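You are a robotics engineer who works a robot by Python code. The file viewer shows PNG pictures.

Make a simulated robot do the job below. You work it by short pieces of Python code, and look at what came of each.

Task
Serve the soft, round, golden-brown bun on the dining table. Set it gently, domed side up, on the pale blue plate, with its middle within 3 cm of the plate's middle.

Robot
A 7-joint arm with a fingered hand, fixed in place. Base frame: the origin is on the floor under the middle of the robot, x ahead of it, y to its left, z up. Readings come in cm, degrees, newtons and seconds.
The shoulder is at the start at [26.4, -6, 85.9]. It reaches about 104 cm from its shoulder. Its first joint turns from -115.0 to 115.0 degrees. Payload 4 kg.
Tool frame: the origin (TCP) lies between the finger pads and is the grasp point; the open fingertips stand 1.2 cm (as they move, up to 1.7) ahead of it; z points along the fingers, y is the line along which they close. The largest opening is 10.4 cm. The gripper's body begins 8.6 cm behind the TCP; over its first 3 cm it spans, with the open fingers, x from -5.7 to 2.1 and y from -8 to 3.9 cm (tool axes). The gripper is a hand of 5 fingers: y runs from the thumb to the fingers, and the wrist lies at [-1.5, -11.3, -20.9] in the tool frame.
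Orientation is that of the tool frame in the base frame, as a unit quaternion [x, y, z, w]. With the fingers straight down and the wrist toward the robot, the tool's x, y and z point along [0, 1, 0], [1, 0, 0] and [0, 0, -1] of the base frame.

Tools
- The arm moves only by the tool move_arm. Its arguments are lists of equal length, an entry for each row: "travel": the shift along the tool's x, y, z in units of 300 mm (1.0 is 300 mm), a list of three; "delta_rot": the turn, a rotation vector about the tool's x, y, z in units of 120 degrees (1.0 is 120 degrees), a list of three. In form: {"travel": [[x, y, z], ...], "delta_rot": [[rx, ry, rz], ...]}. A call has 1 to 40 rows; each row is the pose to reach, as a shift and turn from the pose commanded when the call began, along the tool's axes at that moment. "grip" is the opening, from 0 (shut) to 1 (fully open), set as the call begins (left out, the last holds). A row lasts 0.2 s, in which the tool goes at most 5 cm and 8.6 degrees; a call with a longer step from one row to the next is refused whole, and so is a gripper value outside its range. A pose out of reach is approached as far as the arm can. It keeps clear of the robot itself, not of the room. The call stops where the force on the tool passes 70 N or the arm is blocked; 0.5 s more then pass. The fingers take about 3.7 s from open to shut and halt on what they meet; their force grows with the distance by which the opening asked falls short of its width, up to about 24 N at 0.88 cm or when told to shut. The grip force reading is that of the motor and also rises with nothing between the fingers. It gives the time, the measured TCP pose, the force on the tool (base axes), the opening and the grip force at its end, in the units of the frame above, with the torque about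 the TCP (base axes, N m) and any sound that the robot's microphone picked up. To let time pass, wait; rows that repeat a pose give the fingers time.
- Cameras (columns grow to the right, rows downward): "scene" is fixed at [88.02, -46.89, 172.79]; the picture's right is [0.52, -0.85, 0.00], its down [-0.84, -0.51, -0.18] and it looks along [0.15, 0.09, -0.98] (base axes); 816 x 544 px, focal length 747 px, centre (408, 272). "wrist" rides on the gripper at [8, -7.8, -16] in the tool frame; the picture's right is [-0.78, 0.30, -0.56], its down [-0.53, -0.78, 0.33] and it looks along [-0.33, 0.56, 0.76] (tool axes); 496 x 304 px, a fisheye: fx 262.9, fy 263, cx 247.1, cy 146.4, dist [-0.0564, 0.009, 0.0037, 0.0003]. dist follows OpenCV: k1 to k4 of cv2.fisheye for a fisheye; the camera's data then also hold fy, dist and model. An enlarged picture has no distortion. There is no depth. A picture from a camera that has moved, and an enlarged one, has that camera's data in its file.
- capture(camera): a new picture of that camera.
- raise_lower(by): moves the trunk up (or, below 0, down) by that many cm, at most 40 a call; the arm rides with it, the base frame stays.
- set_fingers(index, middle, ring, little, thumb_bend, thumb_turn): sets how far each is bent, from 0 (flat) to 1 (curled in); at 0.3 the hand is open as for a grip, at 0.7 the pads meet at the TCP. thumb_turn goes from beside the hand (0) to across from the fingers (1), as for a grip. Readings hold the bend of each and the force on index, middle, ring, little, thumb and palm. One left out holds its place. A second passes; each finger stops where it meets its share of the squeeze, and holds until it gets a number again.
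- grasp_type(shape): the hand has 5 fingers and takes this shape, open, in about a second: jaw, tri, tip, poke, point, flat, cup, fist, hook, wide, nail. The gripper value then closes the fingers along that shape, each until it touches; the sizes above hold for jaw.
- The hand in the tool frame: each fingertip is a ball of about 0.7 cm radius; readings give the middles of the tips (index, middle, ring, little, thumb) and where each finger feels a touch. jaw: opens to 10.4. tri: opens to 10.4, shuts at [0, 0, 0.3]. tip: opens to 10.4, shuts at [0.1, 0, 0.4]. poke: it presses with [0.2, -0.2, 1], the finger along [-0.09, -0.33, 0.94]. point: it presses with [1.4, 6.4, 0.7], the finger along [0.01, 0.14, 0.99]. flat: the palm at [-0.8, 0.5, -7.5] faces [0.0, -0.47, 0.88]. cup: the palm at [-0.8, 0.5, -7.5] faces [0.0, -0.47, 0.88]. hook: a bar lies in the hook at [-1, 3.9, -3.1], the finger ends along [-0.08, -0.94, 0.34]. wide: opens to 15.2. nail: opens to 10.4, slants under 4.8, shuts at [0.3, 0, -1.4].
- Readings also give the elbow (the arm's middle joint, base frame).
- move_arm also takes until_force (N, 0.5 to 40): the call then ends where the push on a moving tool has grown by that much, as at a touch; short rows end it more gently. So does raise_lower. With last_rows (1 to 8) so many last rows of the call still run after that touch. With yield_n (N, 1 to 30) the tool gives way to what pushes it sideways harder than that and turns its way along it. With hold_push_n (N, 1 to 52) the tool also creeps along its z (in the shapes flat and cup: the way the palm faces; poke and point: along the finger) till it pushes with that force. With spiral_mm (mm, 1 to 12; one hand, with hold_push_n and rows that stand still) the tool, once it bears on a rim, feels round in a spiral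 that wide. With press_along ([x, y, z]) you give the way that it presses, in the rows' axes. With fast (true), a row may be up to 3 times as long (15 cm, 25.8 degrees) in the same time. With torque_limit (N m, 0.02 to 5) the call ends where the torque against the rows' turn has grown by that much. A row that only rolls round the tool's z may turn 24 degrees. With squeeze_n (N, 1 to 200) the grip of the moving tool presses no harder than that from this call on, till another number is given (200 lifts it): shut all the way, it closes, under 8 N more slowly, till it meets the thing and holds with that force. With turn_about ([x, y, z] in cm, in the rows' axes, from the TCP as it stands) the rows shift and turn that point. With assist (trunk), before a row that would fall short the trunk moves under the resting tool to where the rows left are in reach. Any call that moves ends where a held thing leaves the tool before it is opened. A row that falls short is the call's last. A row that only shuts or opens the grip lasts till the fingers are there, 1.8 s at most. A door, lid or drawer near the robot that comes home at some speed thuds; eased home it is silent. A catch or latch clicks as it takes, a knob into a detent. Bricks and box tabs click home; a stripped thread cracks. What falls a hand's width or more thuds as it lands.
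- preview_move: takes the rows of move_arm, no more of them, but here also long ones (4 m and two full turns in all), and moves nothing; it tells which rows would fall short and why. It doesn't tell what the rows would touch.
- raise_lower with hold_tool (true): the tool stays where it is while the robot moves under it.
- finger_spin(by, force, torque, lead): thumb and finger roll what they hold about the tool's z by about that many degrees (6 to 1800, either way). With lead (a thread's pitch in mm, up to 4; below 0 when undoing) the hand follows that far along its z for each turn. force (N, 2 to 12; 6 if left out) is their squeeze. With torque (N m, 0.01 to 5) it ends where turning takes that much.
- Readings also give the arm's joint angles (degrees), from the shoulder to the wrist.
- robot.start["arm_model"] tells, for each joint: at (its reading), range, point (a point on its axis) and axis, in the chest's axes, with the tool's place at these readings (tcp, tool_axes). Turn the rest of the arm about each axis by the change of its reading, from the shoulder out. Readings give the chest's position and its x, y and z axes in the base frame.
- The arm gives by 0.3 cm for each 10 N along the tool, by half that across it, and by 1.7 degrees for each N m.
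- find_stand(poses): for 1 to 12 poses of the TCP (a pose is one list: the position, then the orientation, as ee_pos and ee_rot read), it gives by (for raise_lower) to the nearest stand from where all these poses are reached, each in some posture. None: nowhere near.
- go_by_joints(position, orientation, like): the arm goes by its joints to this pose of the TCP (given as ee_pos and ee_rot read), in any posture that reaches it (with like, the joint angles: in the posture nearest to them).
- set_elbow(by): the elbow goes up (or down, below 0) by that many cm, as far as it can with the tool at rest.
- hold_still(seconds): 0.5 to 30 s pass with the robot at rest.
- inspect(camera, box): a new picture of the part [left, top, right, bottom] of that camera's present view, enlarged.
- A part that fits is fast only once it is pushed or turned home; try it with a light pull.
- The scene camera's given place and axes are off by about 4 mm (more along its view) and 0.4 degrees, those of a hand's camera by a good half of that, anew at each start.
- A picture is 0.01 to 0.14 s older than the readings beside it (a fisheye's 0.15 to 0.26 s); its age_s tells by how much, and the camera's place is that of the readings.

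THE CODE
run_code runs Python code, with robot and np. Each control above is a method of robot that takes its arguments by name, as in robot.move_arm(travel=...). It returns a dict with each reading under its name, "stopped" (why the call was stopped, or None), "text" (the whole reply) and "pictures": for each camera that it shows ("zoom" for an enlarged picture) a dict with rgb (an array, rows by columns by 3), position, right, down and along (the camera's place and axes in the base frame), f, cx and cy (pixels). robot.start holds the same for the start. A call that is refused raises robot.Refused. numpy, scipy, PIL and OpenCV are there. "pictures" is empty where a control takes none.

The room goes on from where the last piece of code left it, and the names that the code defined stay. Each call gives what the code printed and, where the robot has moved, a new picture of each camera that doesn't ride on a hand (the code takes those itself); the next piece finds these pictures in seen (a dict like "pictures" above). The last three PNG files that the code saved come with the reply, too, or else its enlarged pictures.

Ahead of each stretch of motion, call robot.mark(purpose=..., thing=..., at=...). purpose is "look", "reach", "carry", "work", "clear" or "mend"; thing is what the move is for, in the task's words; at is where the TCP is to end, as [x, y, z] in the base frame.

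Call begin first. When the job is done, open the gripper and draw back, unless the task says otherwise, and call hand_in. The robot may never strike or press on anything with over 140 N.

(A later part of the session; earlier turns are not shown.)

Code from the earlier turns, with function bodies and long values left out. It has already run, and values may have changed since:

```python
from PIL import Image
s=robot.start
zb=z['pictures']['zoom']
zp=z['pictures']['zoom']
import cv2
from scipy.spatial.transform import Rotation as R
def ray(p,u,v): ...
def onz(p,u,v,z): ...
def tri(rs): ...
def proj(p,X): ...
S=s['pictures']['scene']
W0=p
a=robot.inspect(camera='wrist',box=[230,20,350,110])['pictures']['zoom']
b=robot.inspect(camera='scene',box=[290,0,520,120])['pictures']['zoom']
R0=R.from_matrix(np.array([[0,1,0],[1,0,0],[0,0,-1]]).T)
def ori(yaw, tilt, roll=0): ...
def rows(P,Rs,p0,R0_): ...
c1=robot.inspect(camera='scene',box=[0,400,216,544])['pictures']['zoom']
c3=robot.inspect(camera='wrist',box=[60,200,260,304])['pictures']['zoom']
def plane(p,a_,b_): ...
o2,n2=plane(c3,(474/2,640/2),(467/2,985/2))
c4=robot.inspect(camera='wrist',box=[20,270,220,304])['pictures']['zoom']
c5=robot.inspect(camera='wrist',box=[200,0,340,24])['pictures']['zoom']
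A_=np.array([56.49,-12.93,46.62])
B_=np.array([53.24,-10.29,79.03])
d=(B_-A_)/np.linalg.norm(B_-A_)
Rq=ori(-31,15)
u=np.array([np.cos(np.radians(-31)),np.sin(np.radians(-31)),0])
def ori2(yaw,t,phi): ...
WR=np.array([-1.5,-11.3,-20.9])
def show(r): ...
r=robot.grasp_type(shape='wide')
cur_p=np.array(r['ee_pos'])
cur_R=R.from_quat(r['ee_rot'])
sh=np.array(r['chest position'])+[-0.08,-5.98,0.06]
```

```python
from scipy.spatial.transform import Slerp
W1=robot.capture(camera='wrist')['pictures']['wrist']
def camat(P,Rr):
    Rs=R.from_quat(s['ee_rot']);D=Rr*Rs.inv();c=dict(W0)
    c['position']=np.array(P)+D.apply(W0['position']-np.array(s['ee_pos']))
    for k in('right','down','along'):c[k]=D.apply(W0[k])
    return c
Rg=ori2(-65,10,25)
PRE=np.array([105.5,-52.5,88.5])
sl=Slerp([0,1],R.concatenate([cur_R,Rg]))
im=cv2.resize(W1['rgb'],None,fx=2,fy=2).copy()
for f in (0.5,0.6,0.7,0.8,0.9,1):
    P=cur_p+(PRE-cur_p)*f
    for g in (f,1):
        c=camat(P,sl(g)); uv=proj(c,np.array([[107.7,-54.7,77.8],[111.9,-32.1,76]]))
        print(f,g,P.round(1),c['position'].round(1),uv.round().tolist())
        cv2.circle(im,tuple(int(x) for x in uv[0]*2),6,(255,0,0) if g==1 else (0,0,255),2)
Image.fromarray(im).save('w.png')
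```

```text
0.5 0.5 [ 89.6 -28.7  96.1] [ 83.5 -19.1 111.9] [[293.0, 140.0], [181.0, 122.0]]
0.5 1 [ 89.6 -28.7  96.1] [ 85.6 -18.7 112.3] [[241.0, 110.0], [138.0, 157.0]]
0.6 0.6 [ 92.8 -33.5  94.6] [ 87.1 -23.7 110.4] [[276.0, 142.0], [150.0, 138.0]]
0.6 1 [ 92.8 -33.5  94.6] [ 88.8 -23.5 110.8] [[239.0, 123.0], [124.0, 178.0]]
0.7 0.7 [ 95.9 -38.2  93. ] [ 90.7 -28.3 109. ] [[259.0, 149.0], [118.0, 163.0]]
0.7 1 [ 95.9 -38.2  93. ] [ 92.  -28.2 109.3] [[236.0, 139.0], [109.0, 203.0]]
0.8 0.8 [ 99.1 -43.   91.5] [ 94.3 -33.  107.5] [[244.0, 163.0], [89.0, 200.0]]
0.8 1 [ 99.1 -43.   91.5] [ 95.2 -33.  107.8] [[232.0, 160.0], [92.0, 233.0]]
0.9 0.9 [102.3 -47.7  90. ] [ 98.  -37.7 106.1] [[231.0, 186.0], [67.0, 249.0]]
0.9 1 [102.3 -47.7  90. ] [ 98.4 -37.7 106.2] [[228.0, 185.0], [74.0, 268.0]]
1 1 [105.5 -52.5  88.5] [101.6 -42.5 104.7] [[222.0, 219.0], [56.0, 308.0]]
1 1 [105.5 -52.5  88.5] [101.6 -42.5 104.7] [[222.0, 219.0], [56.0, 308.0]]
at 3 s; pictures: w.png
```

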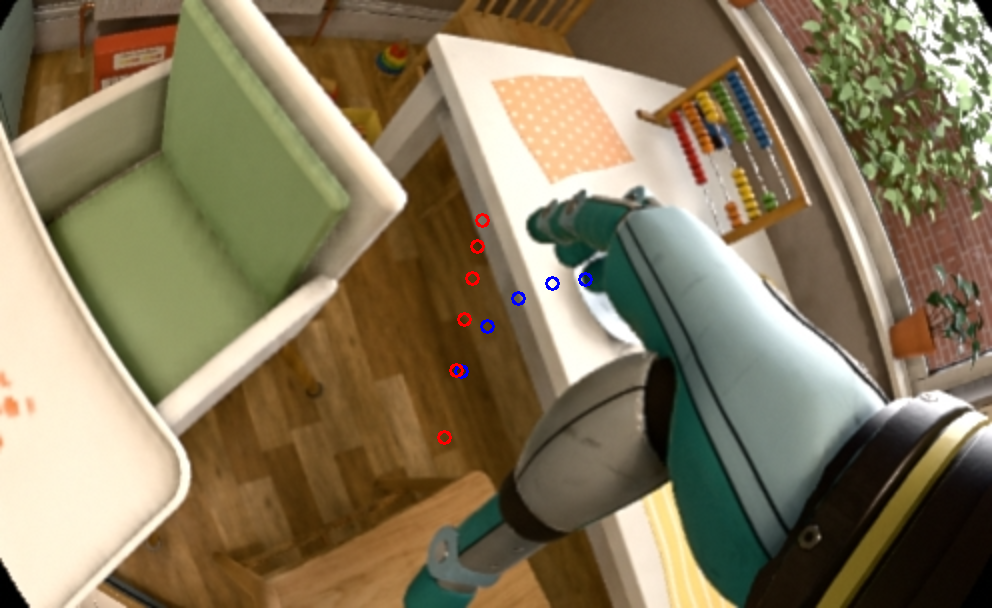

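```python
cmd_p=cur_p.copy();cmd_R=cur_R
def go(P,Rs,**kw):
    global cmd_p,cmd_R
    r=robot.move_arm(**rows(P,Rs,cmd_p,cmd_R),**kw)
    if r['stopped']: cmd_p=np.array(r['ee_pos']);cmd_R=R.from_quat(r['ee_rot'])
    else: cmd_p=np.array(P[-1],float);cmd_R=Rs[-1]
    show(r);return r
def ease(n): 
    t=np.arange(1,n+1)/n;return 0.5*t+0.5*(3*t**2-2*t**3)
M=cur_p+(PRE-cur_p)*0.74
e=ease(13)
r=go([cur_p+(M-cur_p)*x for x in e],[sl(min(x,1)) for x in e],grip=0.85)
W2=robot.capture(camera='wrist')['pictures']['wrist']
Image.fromarray(W2['rgb']).resize((992,608),Image.LANCZOS).save('w.png')
def zoomat(cam,pic,X,h,name,sc=2):
    u,v=proj(pic,np.array(X,float))[0]
    H,Wd=pic['rgb'].shape[:2]
    z=robot.inspect(camera=cam,box=[int(max(0,u-h)),int(max(0,v-h)),int(min(Wd,u+h)),int(min(H,v+h))])['pictures']['zoom']
    Image.fromarray(cv2.resize(z['rgb'],None,fx=sc,fy=sc,interpolation=cv2.INTER_CUBIC)).save(name);return z
zb2=zoomat('wrist',W2,[107.7,-54.7,77.8],50,'zb2.png')
zp2=zoomat('wrist',W2,[111.9,-32.1,76],80,'zp2.png')
```

```text
{'stopped': None, 'clock': 7.0, 'ee_pos': [97.08, -40.14, 92.51], 'ee_rot': [0.946, 0.227, 0.228, 0.036], 'force': [0.1, -0.3, -0.2], 'ft_torque': [0.02, 0.03, 0.05], 'finger_gap': 12.92, 'grasp_force': 0.0, 'shape': 'wide', 'bend': [0.24, 0.23, 0.22, 0.15, 0.0, 1.0], 'finger forces': [0.1, 0.0, 0.1, 0.0, 0.0, 0.0], 'fingertips': [[0.55, 7.1, -0.53], [-1.08, 7.22, -0.44], [-2.77, 7.28, -0.61], [-4.3, 6.86, -2.71], [0.0, -7.28, -0.57]], 'joint angles': [6.2, 40.8, -27.6, 86.4, 14.8, 5.6, 38.3], 'elbow': [54.61, -10.97, 125.5], "joints allow a turn about the tool's z of": [90.0, -150.0], 'trunk travel left (down, up)': [-49.4, 41.6], 'chest position': [24.78, 0.02, 95.76]}
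at 7 s; pictures: scene, w.png, zb2.png, zp2.png
```

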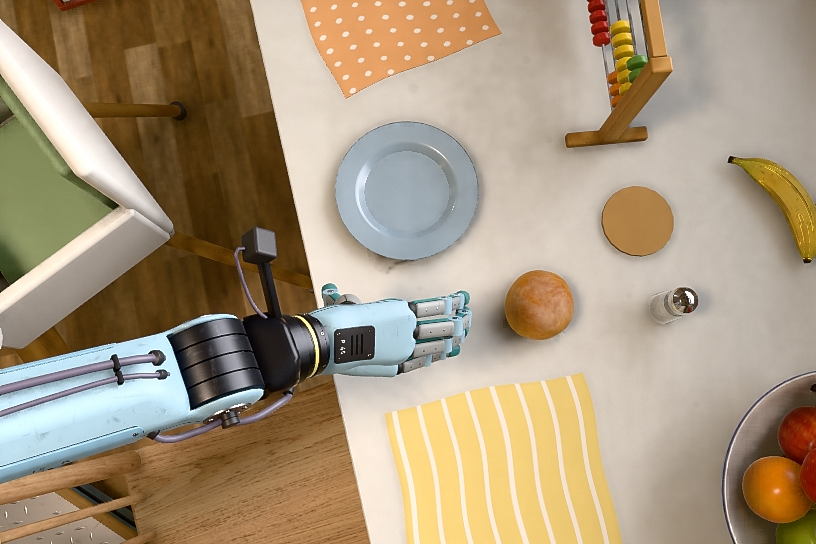

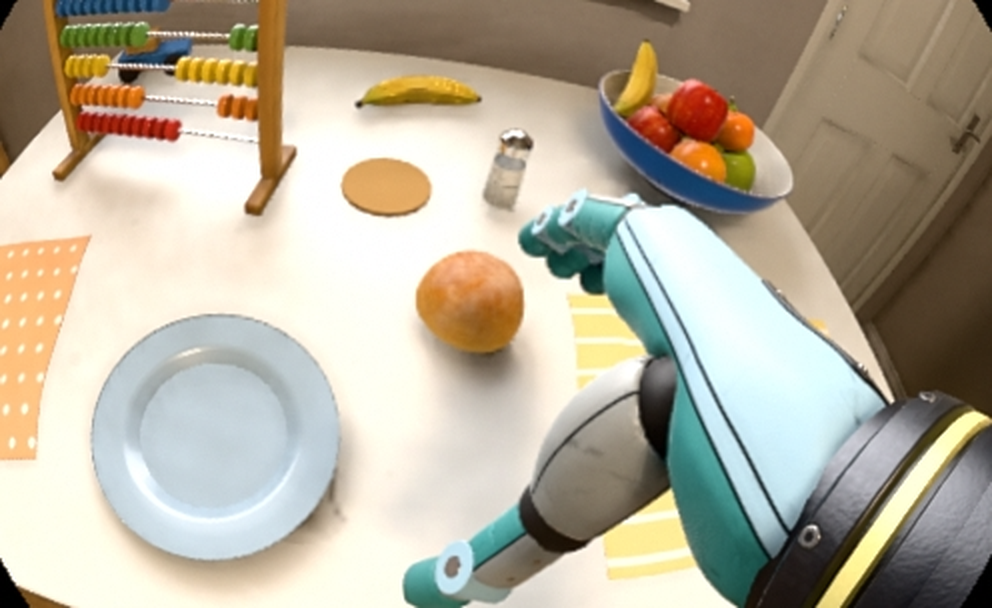

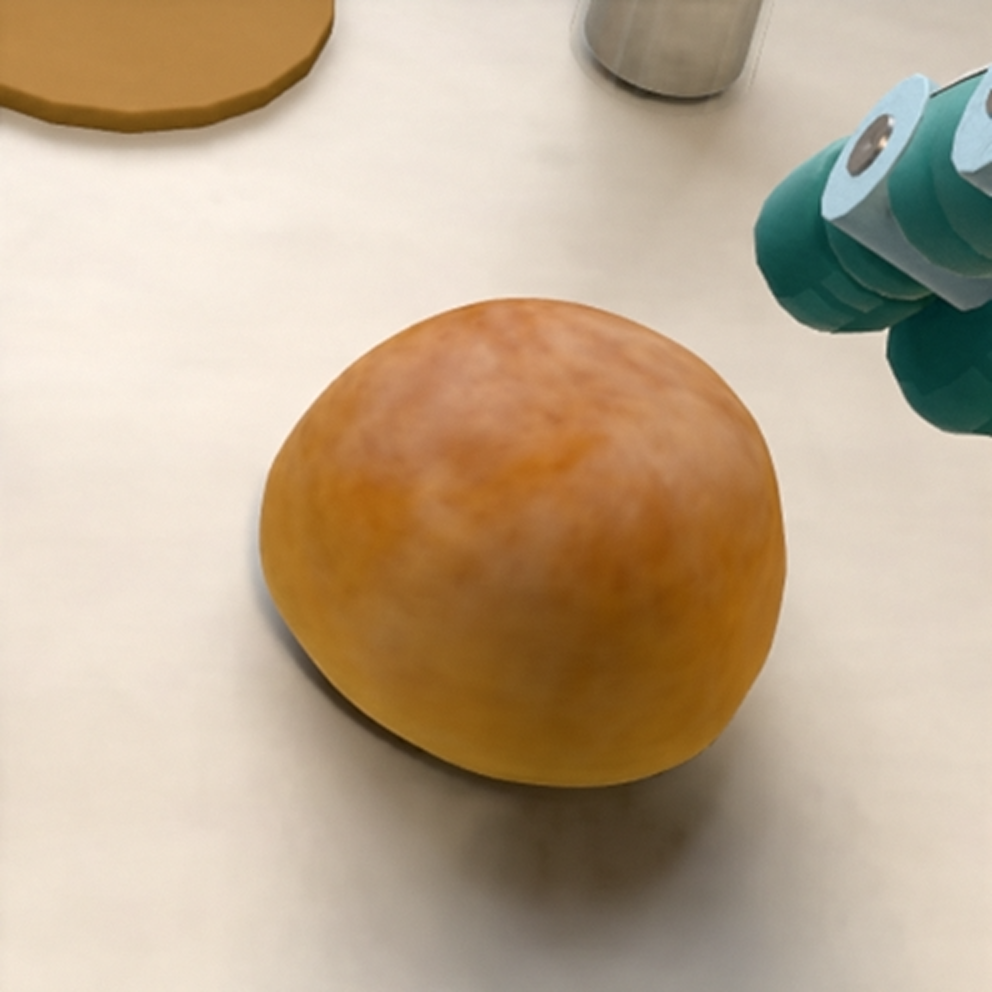

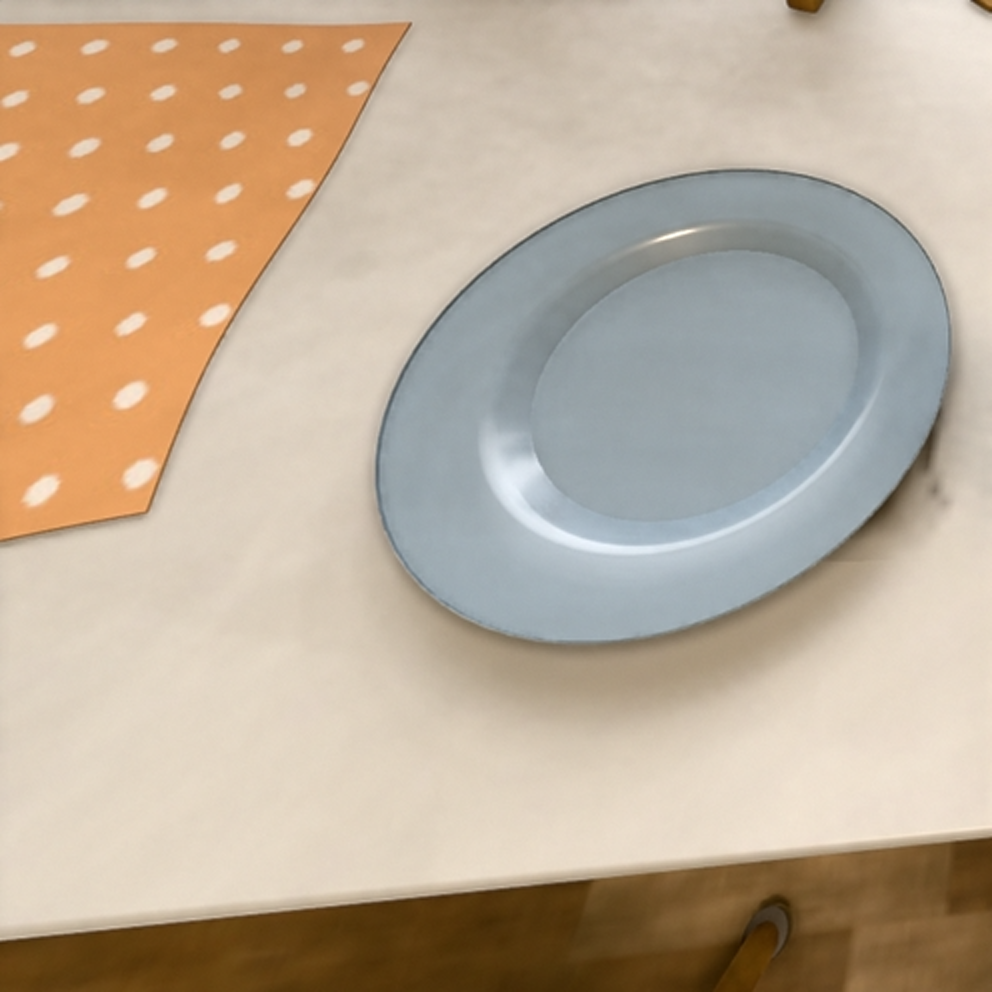

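```python
from scipy.optimize import least_squares
feat=[((169,382.5),(198.5,350),(147,512)),((327,331),(751,119),(411,22)),((176.5,371),(222,321),(141,473)),((218.5,353),(357,254),(215,314)),((261,345),(499,206),(300,188)),((298,333),(637,149),(358,88))]
for pa,pb,pc in feat:
    pc=np.array(pc)/2
    print(tri([ray(a,*pa),ray(zp2,*pc)]),tri([ray(b,*pb),ray(zp2,*pc)]))
def contour(p,mask,seed):
    m=cv2.morphologyEx(mask.astype(np.uint8),cv2.MORPH_OPEN,np.ones((3,3),np.uint8))
    cs,_=cv2.findContours(m,cv2.RETR_EXTERNAL,cv2.CHAIN_APPROX_NONE)
    c=[c for c in cs if cv2.pointPolygonTest(c,seed,False)>0][0][:,0].astype(float)
    return c[::max(1,len(c)//80)]
def bunmask(p):
    h=cv2.cvtColor(p['rgb'],cv2.COLOR_RGB2HSV);return (h[...,1]>95)&(h[...,0]<30)&(h[...,2]>95)
def platemask(p):
    x=p['rgb'].astype(int);return x[...,2]>x[...,0]+3
cb1=contour(zb,bunmask(zb),(405,272));cb2=contour(zb2,bunmask(zb2),(260,270))
cp1=contour(zp,platemask(zp),(400,260));cp2=contour(zp2,platemask(zp2),(340,190))
def circ(p,c,z):
    X=np.array([onz(p,u,v,z) for u,v in c])[:,:2]
    f=least_squares(lambda q:np.linalg.norm(X-q[:2],axis=1)-q[2],[*X.mean(0),5]);return f.x.round(2),np.std(f.fun).round(3)
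for z in (76,76.5,77,77.5,78):print('rim',z,circ(zp,cp1,z),circ(zp2,cp2,z))
in1=[(271,263),(527,263),(399,140),(399,387)];in2=np.array([(531,420),(859,340),(745,250),(650,521),(600,304),(800,458)])/2
for z in (75.5,76,76.5):print('well',z,circ(zp,in1,z),circ(zp2,in2,z))
im=cv2.resize(zb2['rgb'],None,fx=2,fy=2).copy()
for u,v in cb2:cv2.circle(im,(int(2*u),int(2*v)),2,(0,0,255),-1)
Image.fromarray(im).save('o.png')
S2=seen['scene']
tips=np.array(r['ee_pos'])+R.from_quat(r['ee_rot']).apply(r['fingertips'])
zh=robot.inspect(camera='scene',box=[300,260,490,380])['pictures']['zoom'];im=zh['rgb'].copy()
for u,v in proj(zh,tips):cv2.circle(im,(int(u),int(v)),int(0.7*zh['f']/80),(255,0,0),1)
Image.fromarray(im).save('h.png')
```

```text
(array([118.29276136, -18.50522454,  75.51734838]), [np.float64(0.06338956894435943), np.float64(0.06338956894439599)]) (array([119.51924095, -17.66610905,  74.02087182]), [np.float64(0.261638091562674), np.float64(0.26163809156266793)])
(array([137.44743891, -31.83542269,  75.68342676]), [np.float64(0.06370226047094264), np.float64(0.06370226047093547)]) (array([138.78651527, -31.53232498,  74.92501369]), [np.float64(0.35819735992952934), np.float64(0.3581973599295452)])
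(array([119.73504239, -18.73176289,  75.61581286]), [np.float64(0.05346317648846732), np.float64(0.053463176488505834)]) (array([120.96744005, -17.89817702,  74.19890877]), [np.float64(0.2970269376475634), np.float64(0.29702693764757004)])
(array([124.72314731, -21.72315987,  75.66203292]), [np.float64(0.08229705659681782), np.float64(0.08229705659679185)]) (array([125.97150782, -21.07276827,  74.55893252]), [np.float64(0.3168914726751469), np.float64(0.31689147267515805)])
(array([129.22093805, -25.36987084,  75.70495769]), [np.float64(0.08797577793256836), np.float64(0.08797577793258929)]) (array([130.50895452, -24.86571709,  74.76926226]), [np.float64(0.334825072730057), np.float64(0.3348250727300431)])
(array([133.98927841, -28.70625734,  75.7451713 ]), [np.float64(0.03687844457595818), np.float64(0.0368784445759529)]) (array([135.39303146, -28.3097475 ,  74.80988449]), [np.float64(0.35972566126506716), np.float64(0.35972566126507827)])
rim 76 (array([112.23, -31.85,   9.58]), np.float64(0.024)) (array([111.97, -32.43,   9.6 ]), np.float64(0.033))
rim 76.5 (array([112.11, -31.93,   9.53]), np.float64(0.024)) (array([111.69, -32.4 ,   9.45]), np.float64(0.032))
rim 77 (array([111.98, -32.  ,   9.48]), np.float64(0.024)) (array([111.4 , -32.36,   9.31]), np.float64(0.032))
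rim 77.5 (array([111.86, -32.08,   9.43]), np.float64(0.024)) (array([111.11, -32.33,   9.16]), np.float64(0.031))
rim 78 (array([111.73, -32.16,   9.38]), np.float64(0.024)) (array([110.83, -32.3 ,   9.01]), np.float64(0.031))
well 75.5 (array([112.1 , -31.97,   5.71]), np.float64(0.002)) (array([111.62, -32.48,   5.67]), np.float64(0.062))
well 76 (array([111.97, -32.05,   5.68]), np.float64(0.002)) (array([111.34, -32.45,   5.58]), np.float64(0.061))
well 76.5 (array([111.85, -32.13,   5.65]), np.float64(0.002)) (array([111.07, -32.41,   5.49]), np.float64(0.06))
at 7 s; pictures: o.png, h.png
```

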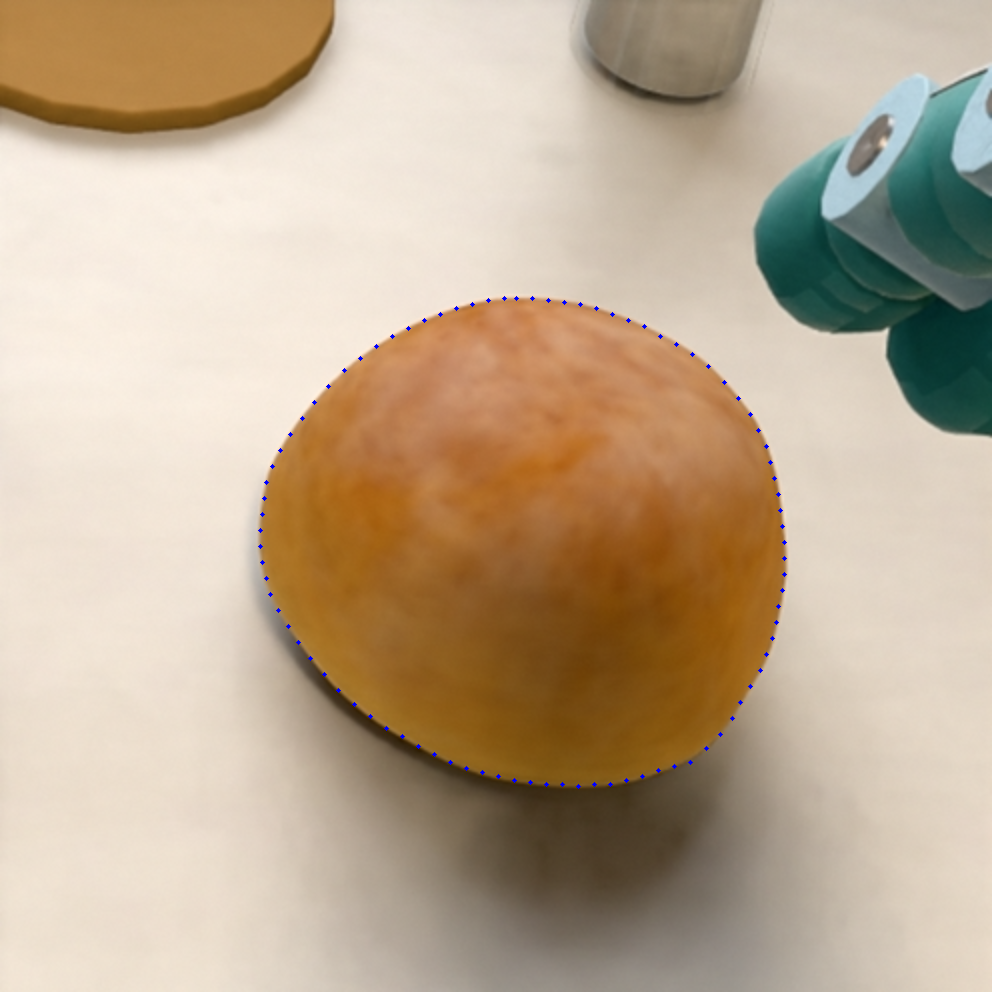

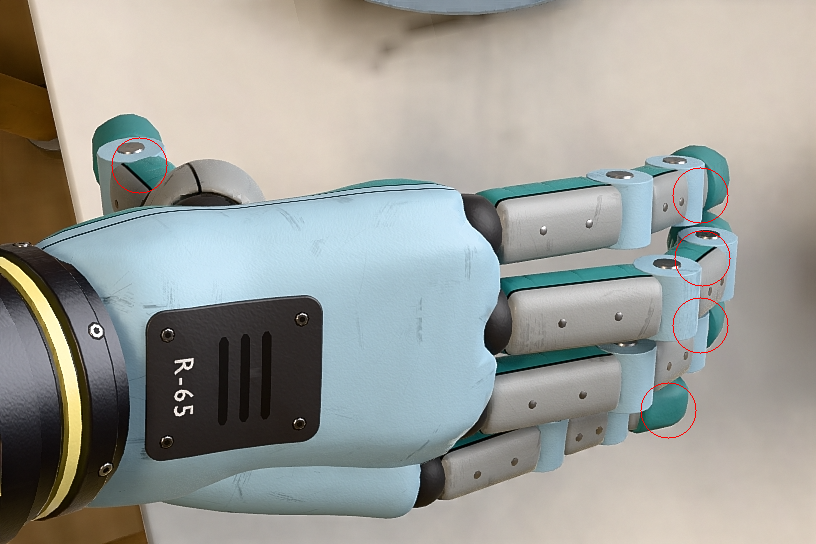

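```python
Rt0=R.from_quat(s['ee_rot']);Rt2=R.from_quat(r['ee_rot'])
def cor(p,dp,dr,Rt=None):
    if Rt is not None: dp=Rt.apply(dp);dr=Rt.apply(dr)
    D=R.from_rotvec(dr,degrees=True);c=dict(p);c['position']=p['position']+dp
    for k in('right','down','along'):c[k]=D.apply(p[k])
    return c
def res(q):
    sc=lambda p:cor(p,q[0:3],q[3:6]);w0=lambda p:cor(cor(p,q[6:9],q[9:12],Rt0),np.zeros(3),q[21:24]);w2=lambda p:cor(p,q[6:9],q[9:12],Rt2)
    o=list(q[0:3]/[.3,.3,.6])+list(q[3:6]/.3)+list(q[6:9]/.2)+list(q[9:12]/.2)+list(q[21:24]/.08)
    for pa,pb,pc in feat:
        X=[onz(w0(a),*pa,q[12]),onz(sc(b),*pb,q[12]),onz(w2(zp2),pc[0]/2,pc[1]/2,q[12])]
        o+=list((X[0]-X[1])[:2]/.12)+list((X[2]-X[1])[:2]/.1)
    for p_,c_,cz in((sc(zp),cp1[::8],q[13:17]),(w2(zp2),cp2[::8],q[13:17]),(sc(zp),in1,q[17:21]),(w2(zp2),in2[:4],q[17:21])):
        o+=[(np.linalg.norm(onz(p_,u,v,cz[2])[:2]-cz[:2])-cz[3])/.06 for u,v in c_]
    o+=list(((proj(sc(zh),tips[[0,4]])-[[698,177],[127,146]])/6).ravel())
    return np.array(o)
q0=np.r_[np.zeros(12),75,112,-32,76.5,9.5,112,-32,75.5,5.7,0,0,0]
f=least_squares(res,q0);q=f.x;print(q.round(2),f.cost,np.sqrt(np.diag(np.linalg.inv(f.jac.T@f.jac))).round(2))
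sc=lambda p:cor(p,q[0:3],q[3:6]);wc=lambda p,Rt:cor(p,q[6:9],q[9:12],Rt)
rs=[ray(sc(zb),*c) for c in cb1]+[ray(wc(zb2,Rt2),*c) for c in cb2]
O=np.array([x[0] for x in rs]);D=np.array([x[1] for x in rs])
def bres(k,zt):
    c=np.array([k[0],k[1],k[2]]);t0=((c-O)*D).sum(1)
    T=t0[:,None]+np.linspace(-6,6,601);X=O[:,None]+D[:,None]*T[...,None]-c
    h=np.where(X[...,2]>0,k[4],k[2]-zt)
    return (np.sqrt((X[...,0]**2+X[...,1]**2)/k[3]**2+(X[...,2]/h)**2).min(1)-1)*4.5
for zt in (74.8,75.1):
    g=least_squares(bres,[107.5,-55,76.5,4.5,3.5],args=(zt,));print(g.x.round(2),g.fun.std())
X=np.array([onz(sc(zb),u,v,g.x[2]) for u,v in cb1])[:,:2]
ax=np.array([np.cos(np.radians(-65)),np.sin(np.radians(-65))]);print(((X-g.x[:2])@ax).min(),((X-g.x[:2])@ax).max())
```

```text
[-7.0000e-02 -1.0000e-02 -5.1000e-01 -2.5000e-01  1.2000e-01 -8.0000e-02
 -0.0000e+00  1.0000e-01 -6.0000e-02 -2.0000e-02  4.0000e-02 -1.2000e-01
  7.5430e+01  1.1167e+02 -3.2500e+01  7.6670e+01  9.4400e+00  1.1163e+02
 -3.2560e+01  7.5690e+01  5.6700e+00  1.0000e-02  0.0000e+00  2.0000e-02] 7.0312803692707995 [0.24 0.23 0.38 0.16 0.17 0.17 0.13 0.12 0.17 0.13 0.13 0.15 0.25 0.16
 0.11 0.23 0.05 0.17 0.11 0.27 0.04 0.08 0.07 0.08]
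[107.35 -55.11  76.6    4.47   4.38] 0.08370235456188109
[107.35 -55.12  76.52   4.47   4.49] 0.08424454605908084
-4.353610646483547 4.495435188339966
at 7 s; pictures: none, as the robot has not moved
```

```python
BUN=np.array([107.35,-55.12,76.55]);PL=np.array([111.65,-32.53])
yaw=-69;Rg=ori2(yaw,7,27)
ax=np.array([np.cos(np.radians(yaw)),np.sin(np.radians(yaw)),0]);lf=np.array([-ax[1],ax[0],0])
G=BUN-0.03*ax+0.35*lf;G[2]=77.5
def bez(C,ts):
    from math import comb
    C=np.array(C,float);n=len(C)-1
    return [sum(comb(n,i)*t**i*(1-t)**(n-i)*C[i] for i in range(n+1)) for t in ts]
t=np.arange(1,16)/15;e=0.25*t+0.75*(3*t**2-2*t**3)
P=bez([cmd_p,[104,-50.2,89.2],G+[0,0,11],G],e)
sl=Slerp([0,1],R.concatenate([cmd_R,Rg]));Rs=[sl(min(1,x*1.5)) for x in e]
ft=np.array(r['fingertips'])
cl=[(np.linalg.norm(p_+R_.apply(ft)-BUN,axis=1).min()-4.5-0.85).round(1) for p_,R_ in zip(P,Rs)]
print(cl,[np.linalg.norm(p_+R_.apply(WR)-sh).round(1) for p_,R_ in zip(P,Rs)])
pv=robot.preview_move(**rows(P,Rs,cmd_p,cmd_R))['text'];print(pv)
if pv.startswith('every') and min(cl)>1:
    robot.mark(purpose='reach',thing='the bun',at=list(G))
    r=go(P,Rs)
    W3=robot.capture(camera='wrist')['pictures']['wrist']
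    Image.fromarray(W3['rgb']).resize((992,608),Image.LANCZOS).save('w.png')
    z3=zoomat('wrist',W3,BUN,120,'z3.png')
    zs=zoomat('scene',S,BUN,80,'zs.png',1)
```

```text
[np.float64(14.4), np.float64(13.2), np.float64(11.9), np.float64(10.6), np.float64(9.4), np.float64(8.4), np.float64(7.5), np.float64(6.8), np.float64(6.0), np.float64(5.1), np.float64(4.3), np.float64(3.4), np.float64(2.5), np.float64(2.1), np.float64(2.0)] [np.float64(64.7), np.float64(66.0), np.float64(67.5), np.float64(69.3), np.float64(71.2), np.float64(73.0), np.float64(74.7), np.float64(76.1), np.float64(77.2), np.float64(78.1), np.float64(78.6), np.float64(78.9), np.float64(79.1), np.float64(79.2), np.float64(79.2)]
every row is in reach
fingertips at the last pose, as now bent (base frame): [[110.3, -61.4, 79.1], [109.0, -62.1, 78.3], [107.5, -62.8, 77.8], [105.2, -63.1, 78.8], [104.7, -48.4, 77.2]]
{'stopped': None, 'clock': 10.5, 'ee_pos': [107.53, -55.0, 77.52], 'ee_rot': [0.952, 0.191, 0.24, 0.015], 'force': [0.1, 0.4, -0.4], 'ft_torque': [0.0, 0.02, -0.02], 'finger_gap': 12.92, 'grasp_force': 0.1, 'shape': 'wide', 'bend': [0.24, 0.23, 0.22, 0.15, 0.0, 1.0], 'finger forces': [0.0, 0.0, 0.0, 0.0, 0.1, 0.1], 'fingertips': [[0.55, 7.1, -0.53], [-1.08, 7.22, -0.44], [-2.77, 7.28, -0.61], [-4.3, 6.86, -2.71], [0.0, -7.28, -0.57]], 'joint angles': [24.4, 76.7, -23.8, 33.5, 18.1, 21.8, 43.5], 'elbow': [62.24, -25.01, 101.94], "joints allow a turn about the tool's z of": [10.0, -50.0], 'trunk travel left (down, up)': [-49.4, 41.6], 'chest position': [24.61, -0.1, 95.84]}
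at 10 s; pictures: scene, w.png, z3.png, zs.png
```

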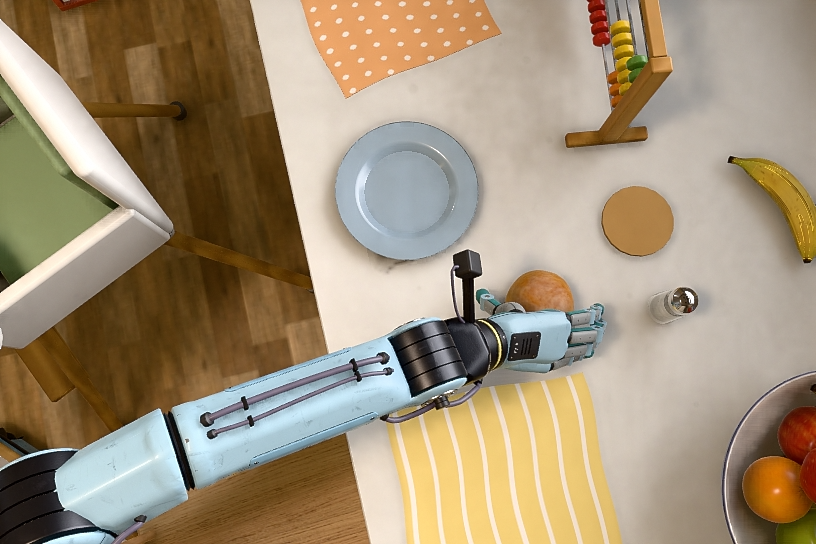

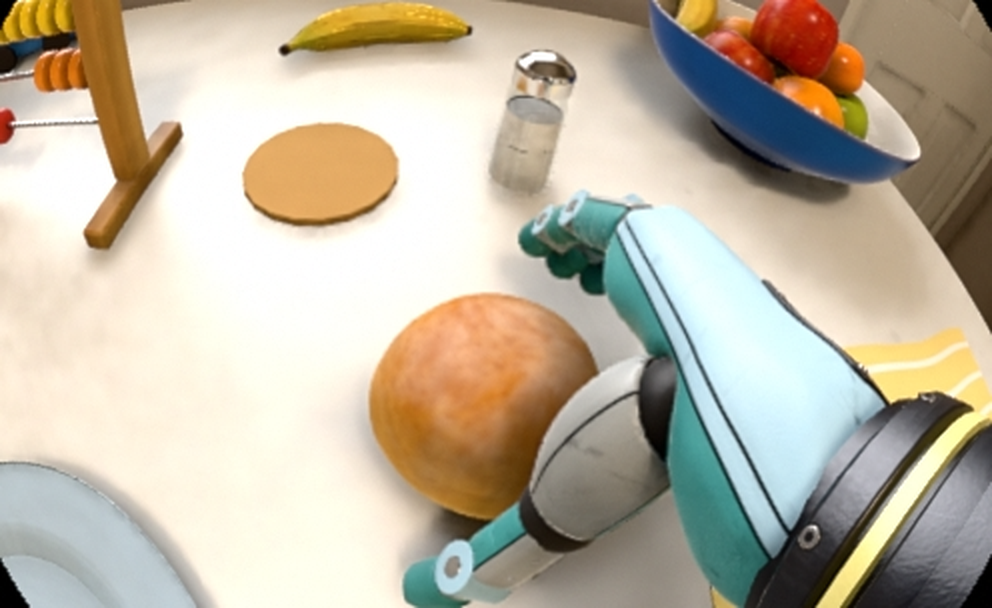

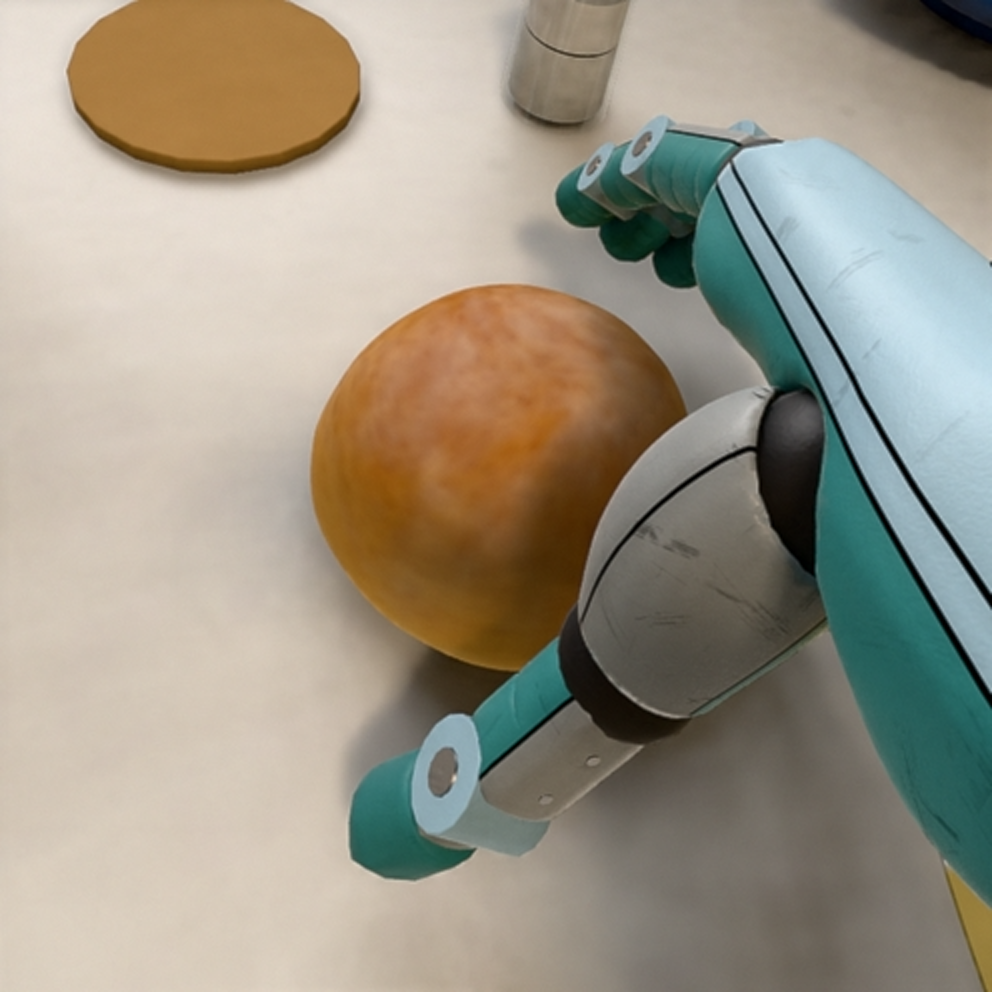

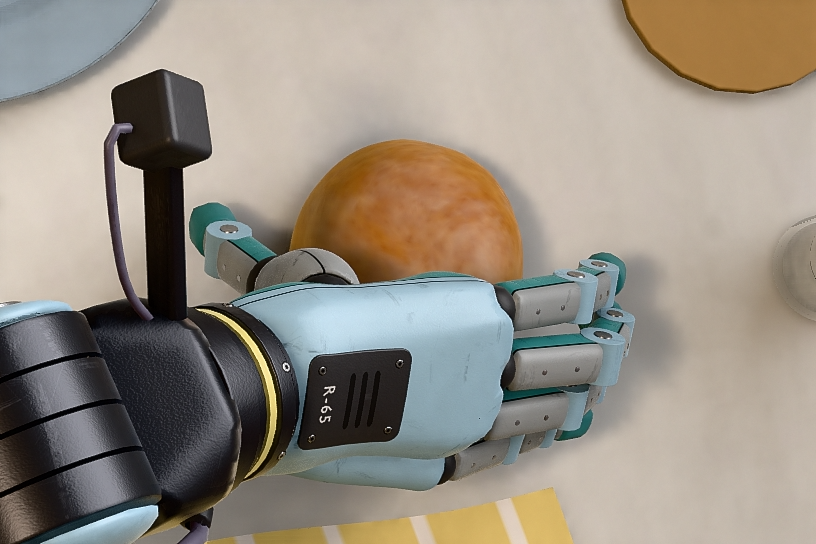

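```python
r=go([G],[Rg],grip=0,squeeze_n=5);print(r['text'])
W3=robot.capture(camera='wrist')['pictures']['wrist']
z4=zoomat('wrist',W3,BUN,120,'z3.png')
zs=zoomat('scene',S,BUN,80,'zs.png',1)
print(np.array(r['ee_pos'])+R.from_quat(r['ee_rot']).apply(r['fingertips']))
```

```text
{'stopped': None, 'clock': 16.2, 'ee_pos': [107.53, -54.97, 77.51], 'ee_rot': [0.952, 0.191, 0.239, 0.016], 'force': [-1.1, 0.1, 0.5], 'mean force': [0.13, -0.21, 0.13], 'ft_torque': [0.03, 0.02, 0.0], 'finger_gap': 4.72, 'grasp_force': 5.4, 'shape': 'wide', 'bend': [0.36, 0.7, 0.59, 0.59, 0.52, 0.99], 'finger forces': [0.1, 0.0, 0.1, 0.1, 0.1, 0.1], 'fingertips': [[0.59, 4.96, 0.47], [-1.06, 0.64, 0.47], [-2.76, 2.17, -0.06], [-4.18, 2.41, -1.19], [0.07, -3.72, 0.32]], 'joint angles': [24.4, 76.7, -23.8, 33.6, 18.1, 21.8, 43.5], 'elbow': [62.34, -24.57, 101.93], "joints allow a turn about the tool's z of": [10.0, -50.0], 'trunk travel left (down, up)': [-49.4, 41.6], 'chest position': [24.61, -0.1, 95.84]}
clock: 16.2
ee_pos: [107.53, -54.97, 77.51]
ee_rot: [0.952, 0.191, 0.239, 0.016]
force: [-1.1, 0.1, 0.5]
mean force: [0.13, -0.21, 0.13]
ft_torque: [0.03, 0.02, 0.0]
finger_gap: 4.72
grasp_force: 5.4
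shape: wide
bend: [0.36, 0.7, 0.59, 0.59, 0.52, 0.99]
finger forces: [0.1, 0.0, 0.1, 0.1, 0.1, 0.1]
fingertips: [[0.59, 4.96, 0.47], [-1.06, 0.64, 0.47], [-2.76, 2.17, -0.06], [-4.18, 2.41, -1.19], [0.07, -3.72, 0.32]]
joint angles: [24.4, 76.7, -23.8, 33.6, 18.1, 21.8, 43.5]
elbow: [62.34, -24.57, 101.93]
joints allow a turn about the tool's z of: [10.0, -50.0]
trunk travel left (down, up): [-49.4, 41.6]
chest position: [24.61, -0.1, 95.84]
chest axes: [[1.0, 0.0, -0.0013], [0.0, 1.0, 0.0009], [0.0013, -0.0009, 1.0]]
[[109.99183472 -59.31800204  77.9626014 ]
 [107.11293129 -55.92792388  76.69603714]
 [106.03136334 -58.00889182  76.58841188]
 [104.44154453 -58.82716984  76.98058179]
 [106.41028269 -51.47782765  76.80525505]]
at 16 s; pictures: scene, z3.png, zs.png
```

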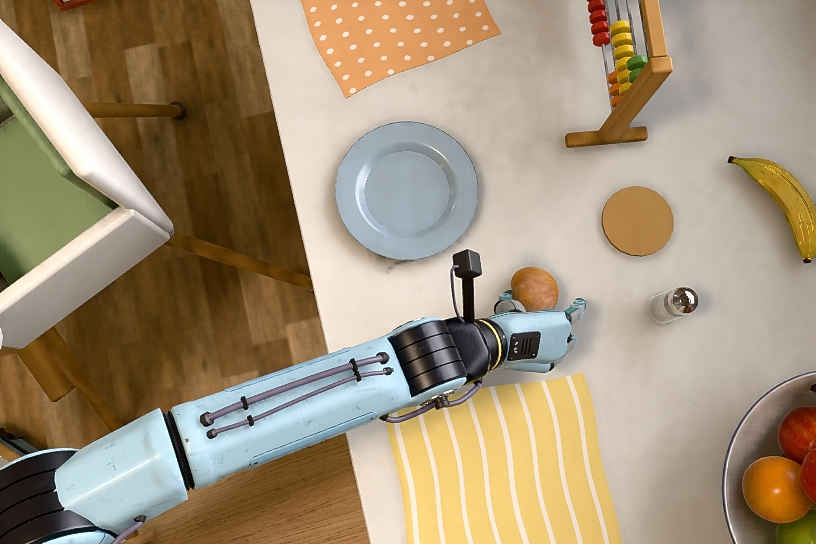

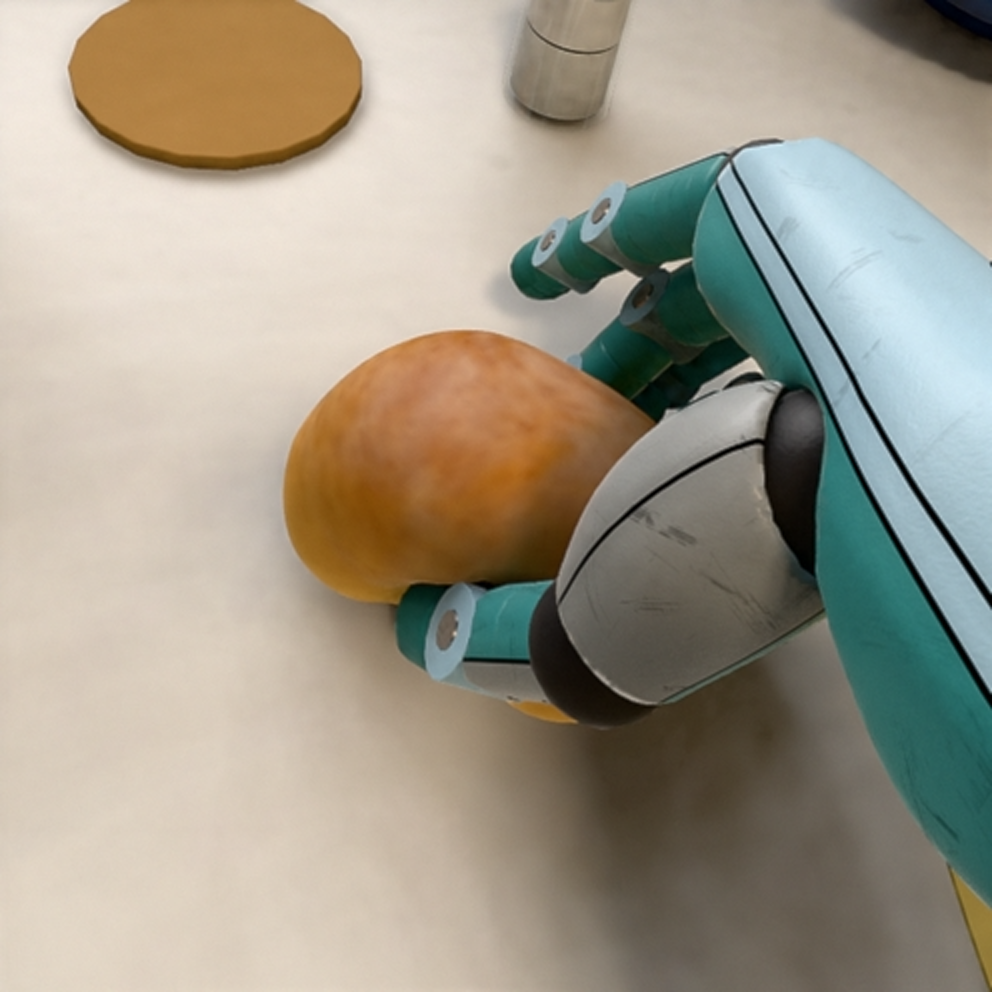

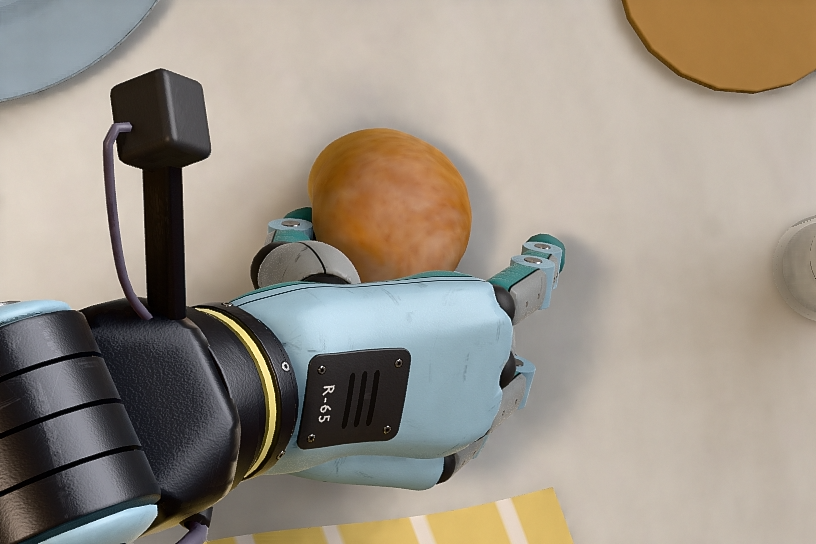

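```python
robot.mark(purpose='mend',thing='the bun',at=list(G))
r=robot.set_fingers(index=0.45,middle=0.46,ring=0.49,little=0.55);show(r)
W3=robot.capture(camera='wrist')['pictures']['wrist']
z4=zoomat('wrist',W3,BUN,120,'z3.png')
zs=zoomat('scene',S,BUN,80,'zs.png',1)
print(np.array(r['ee_pos'])+R.from_quat(r['ee_rot']).apply(r['fingertips']))
```

```text
{'stopped': None, 'clock': 17.8, 'ee_pos': [107.53, -54.98, 77.52], 'ee_rot': [0.952, 0.191, 0.239, 0.016], 'force': [-0.4, 0.2, -0.3], 'mean force': [-0.34, 0.29, 0.83], 'ft_torque': [-0.02, -0.03, 0.01], 'finger_gap': 5.96, 'grasp_force': 0.0, 'shape': 'fingers', 'bend': [0.42, 0.54, 0.51, 0.55, 0.53, 1.0], 'finger forces': [0.1, 0.0, 0.0, 0.0, 0.1, 0.0], 'fingertips': [[0.6, 4.29, 0.35], [-1.04, 2.31, 0.84], [-2.72, 3.32, -0.01], [-4.34, 2.89, -1.14], [0.14, -3.05, 0.26]], 'joint angles': [24.3, 76.7, -23.9, 33.6, 18.1, 21.8, 43.5], 'elbow': [62.34, -24.57, 101.93], 'trunk travel left (down, up)': [-49.4, 41.6], 'chest position': [24.61, -0.1, 95.84]}
[[109.70613971 -58.71080803  78.00175454]
 [107.89424275 -57.4553122   76.59077627]
 [106.49628314 -59.06651912  76.71210712]
 [104.50540698 -59.33826712  76.93293544]
 [106.67800702 -52.08626986  76.98135924]]
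at 18 s; pictures: scene, z3.png, zs.png
```

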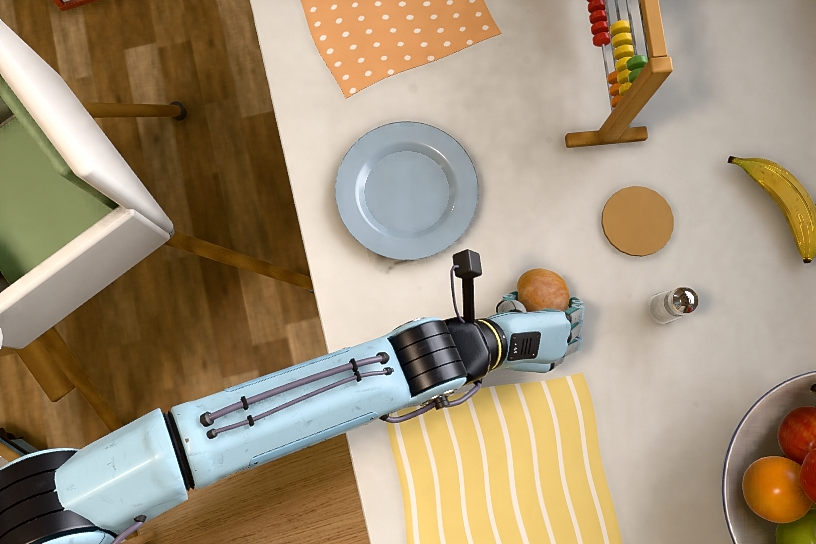

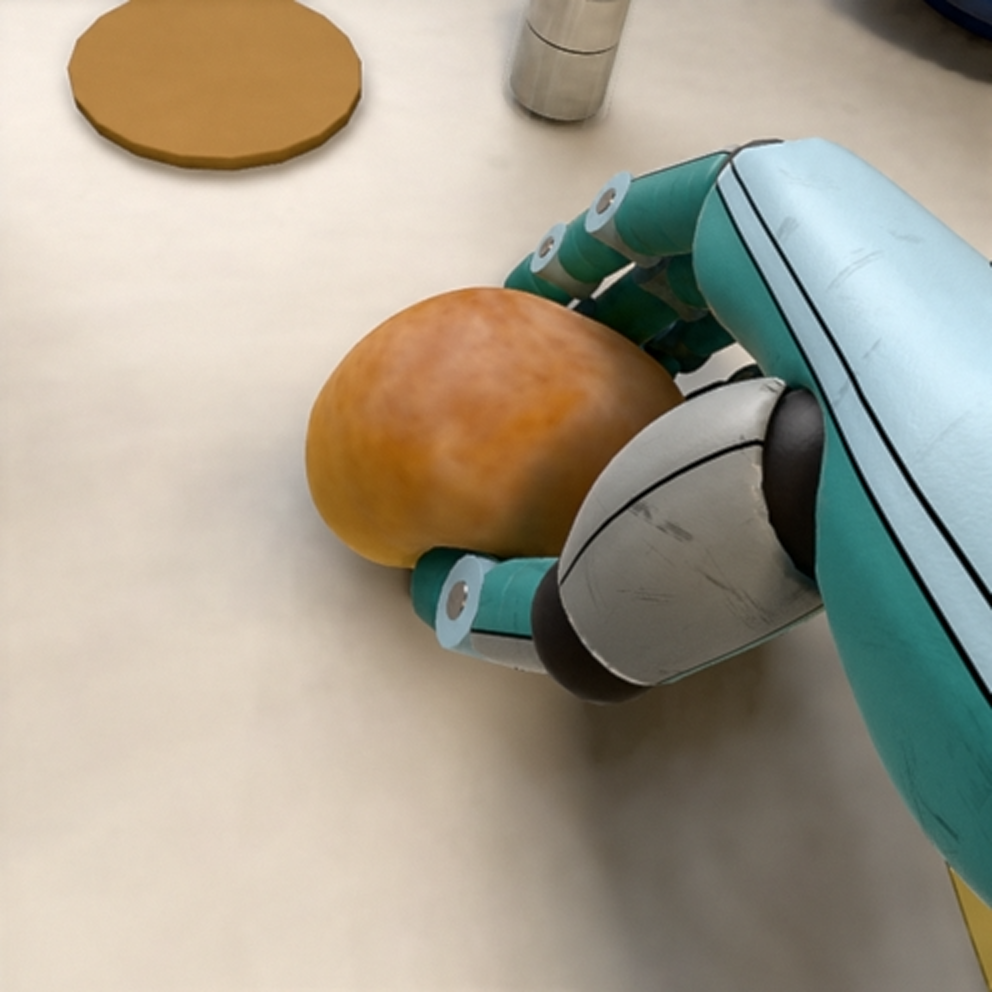

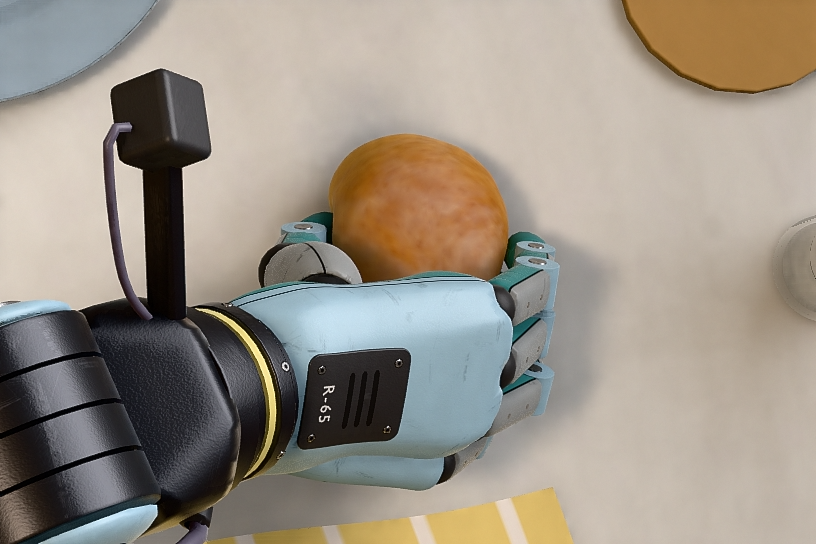

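```python
Rp=ori2(-58,7,27)
off=BUN+0.25*ax-np.array(r['ee_pos']);off[2]=0
T=np.r_[PL,78.0]-R.from_euler('z',11,degrees=True).apply(off)+[0.12,0,0];print(T)
robot.mark(purpose='carry',thing='the bun',at=list(T))
r=go([G+[0,0,.4],G+[0,0,1.2],G+[0.02,0.1,2.1],G+[0.08,0.4,2.9]],[Rg]*4)
W3=robot.capture(camera='wrist')['pictures']['wrist']
z5=zoomat('wrist',W3,BUN+[0.08,0.4,2.9],120,'z3.png')
zs=zoomat('scene',S,BUN,80,'zs.png',1)
```

```text
[111.78749982 -32.14621455  78.        ]
{'stopped': None, 'clock': 19.8, 'ee_pos': [107.65, -54.61, 80.45], 'ee_rot': [0.952, 0.191, 0.239, 0.016], 'force': [-1.0, 0.4, -0.8], 'ft_torque': [0.03, 0.03, -0.01], 'finger_gap': 5.67, 'grasp_force': 0.1, 'shape': 'fingers', 'bend': [0.43, 0.45, 0.49, 0.55, 0.52, 1.0], 'finger forces': [0.1, 0.1, 0.1, 0.1, 0.0, 0.1], 'fingertips': [[0.62, 4.13, 0.41], [-1.21, 3.66, 0.96], [-2.79, 3.47, 0.05], [-4.34, 2.89, -1.14], [0.0, -3.02, 0.34]], 'joint angles': [23.9, 74.3, -24.0, 34.3, 17.8, 23.5, 43.5], 'elbow': [61.89, -24.31, 103.63], "joints allow a turn about the tool's z of": [10.0, -60.0], 'trunk travel left (down, up)': [-49.4, 41.6], 'chest position': [24.62, -0.1, 95.84]}
at 20 s; pictures: scene, z3.png, zs.png
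```

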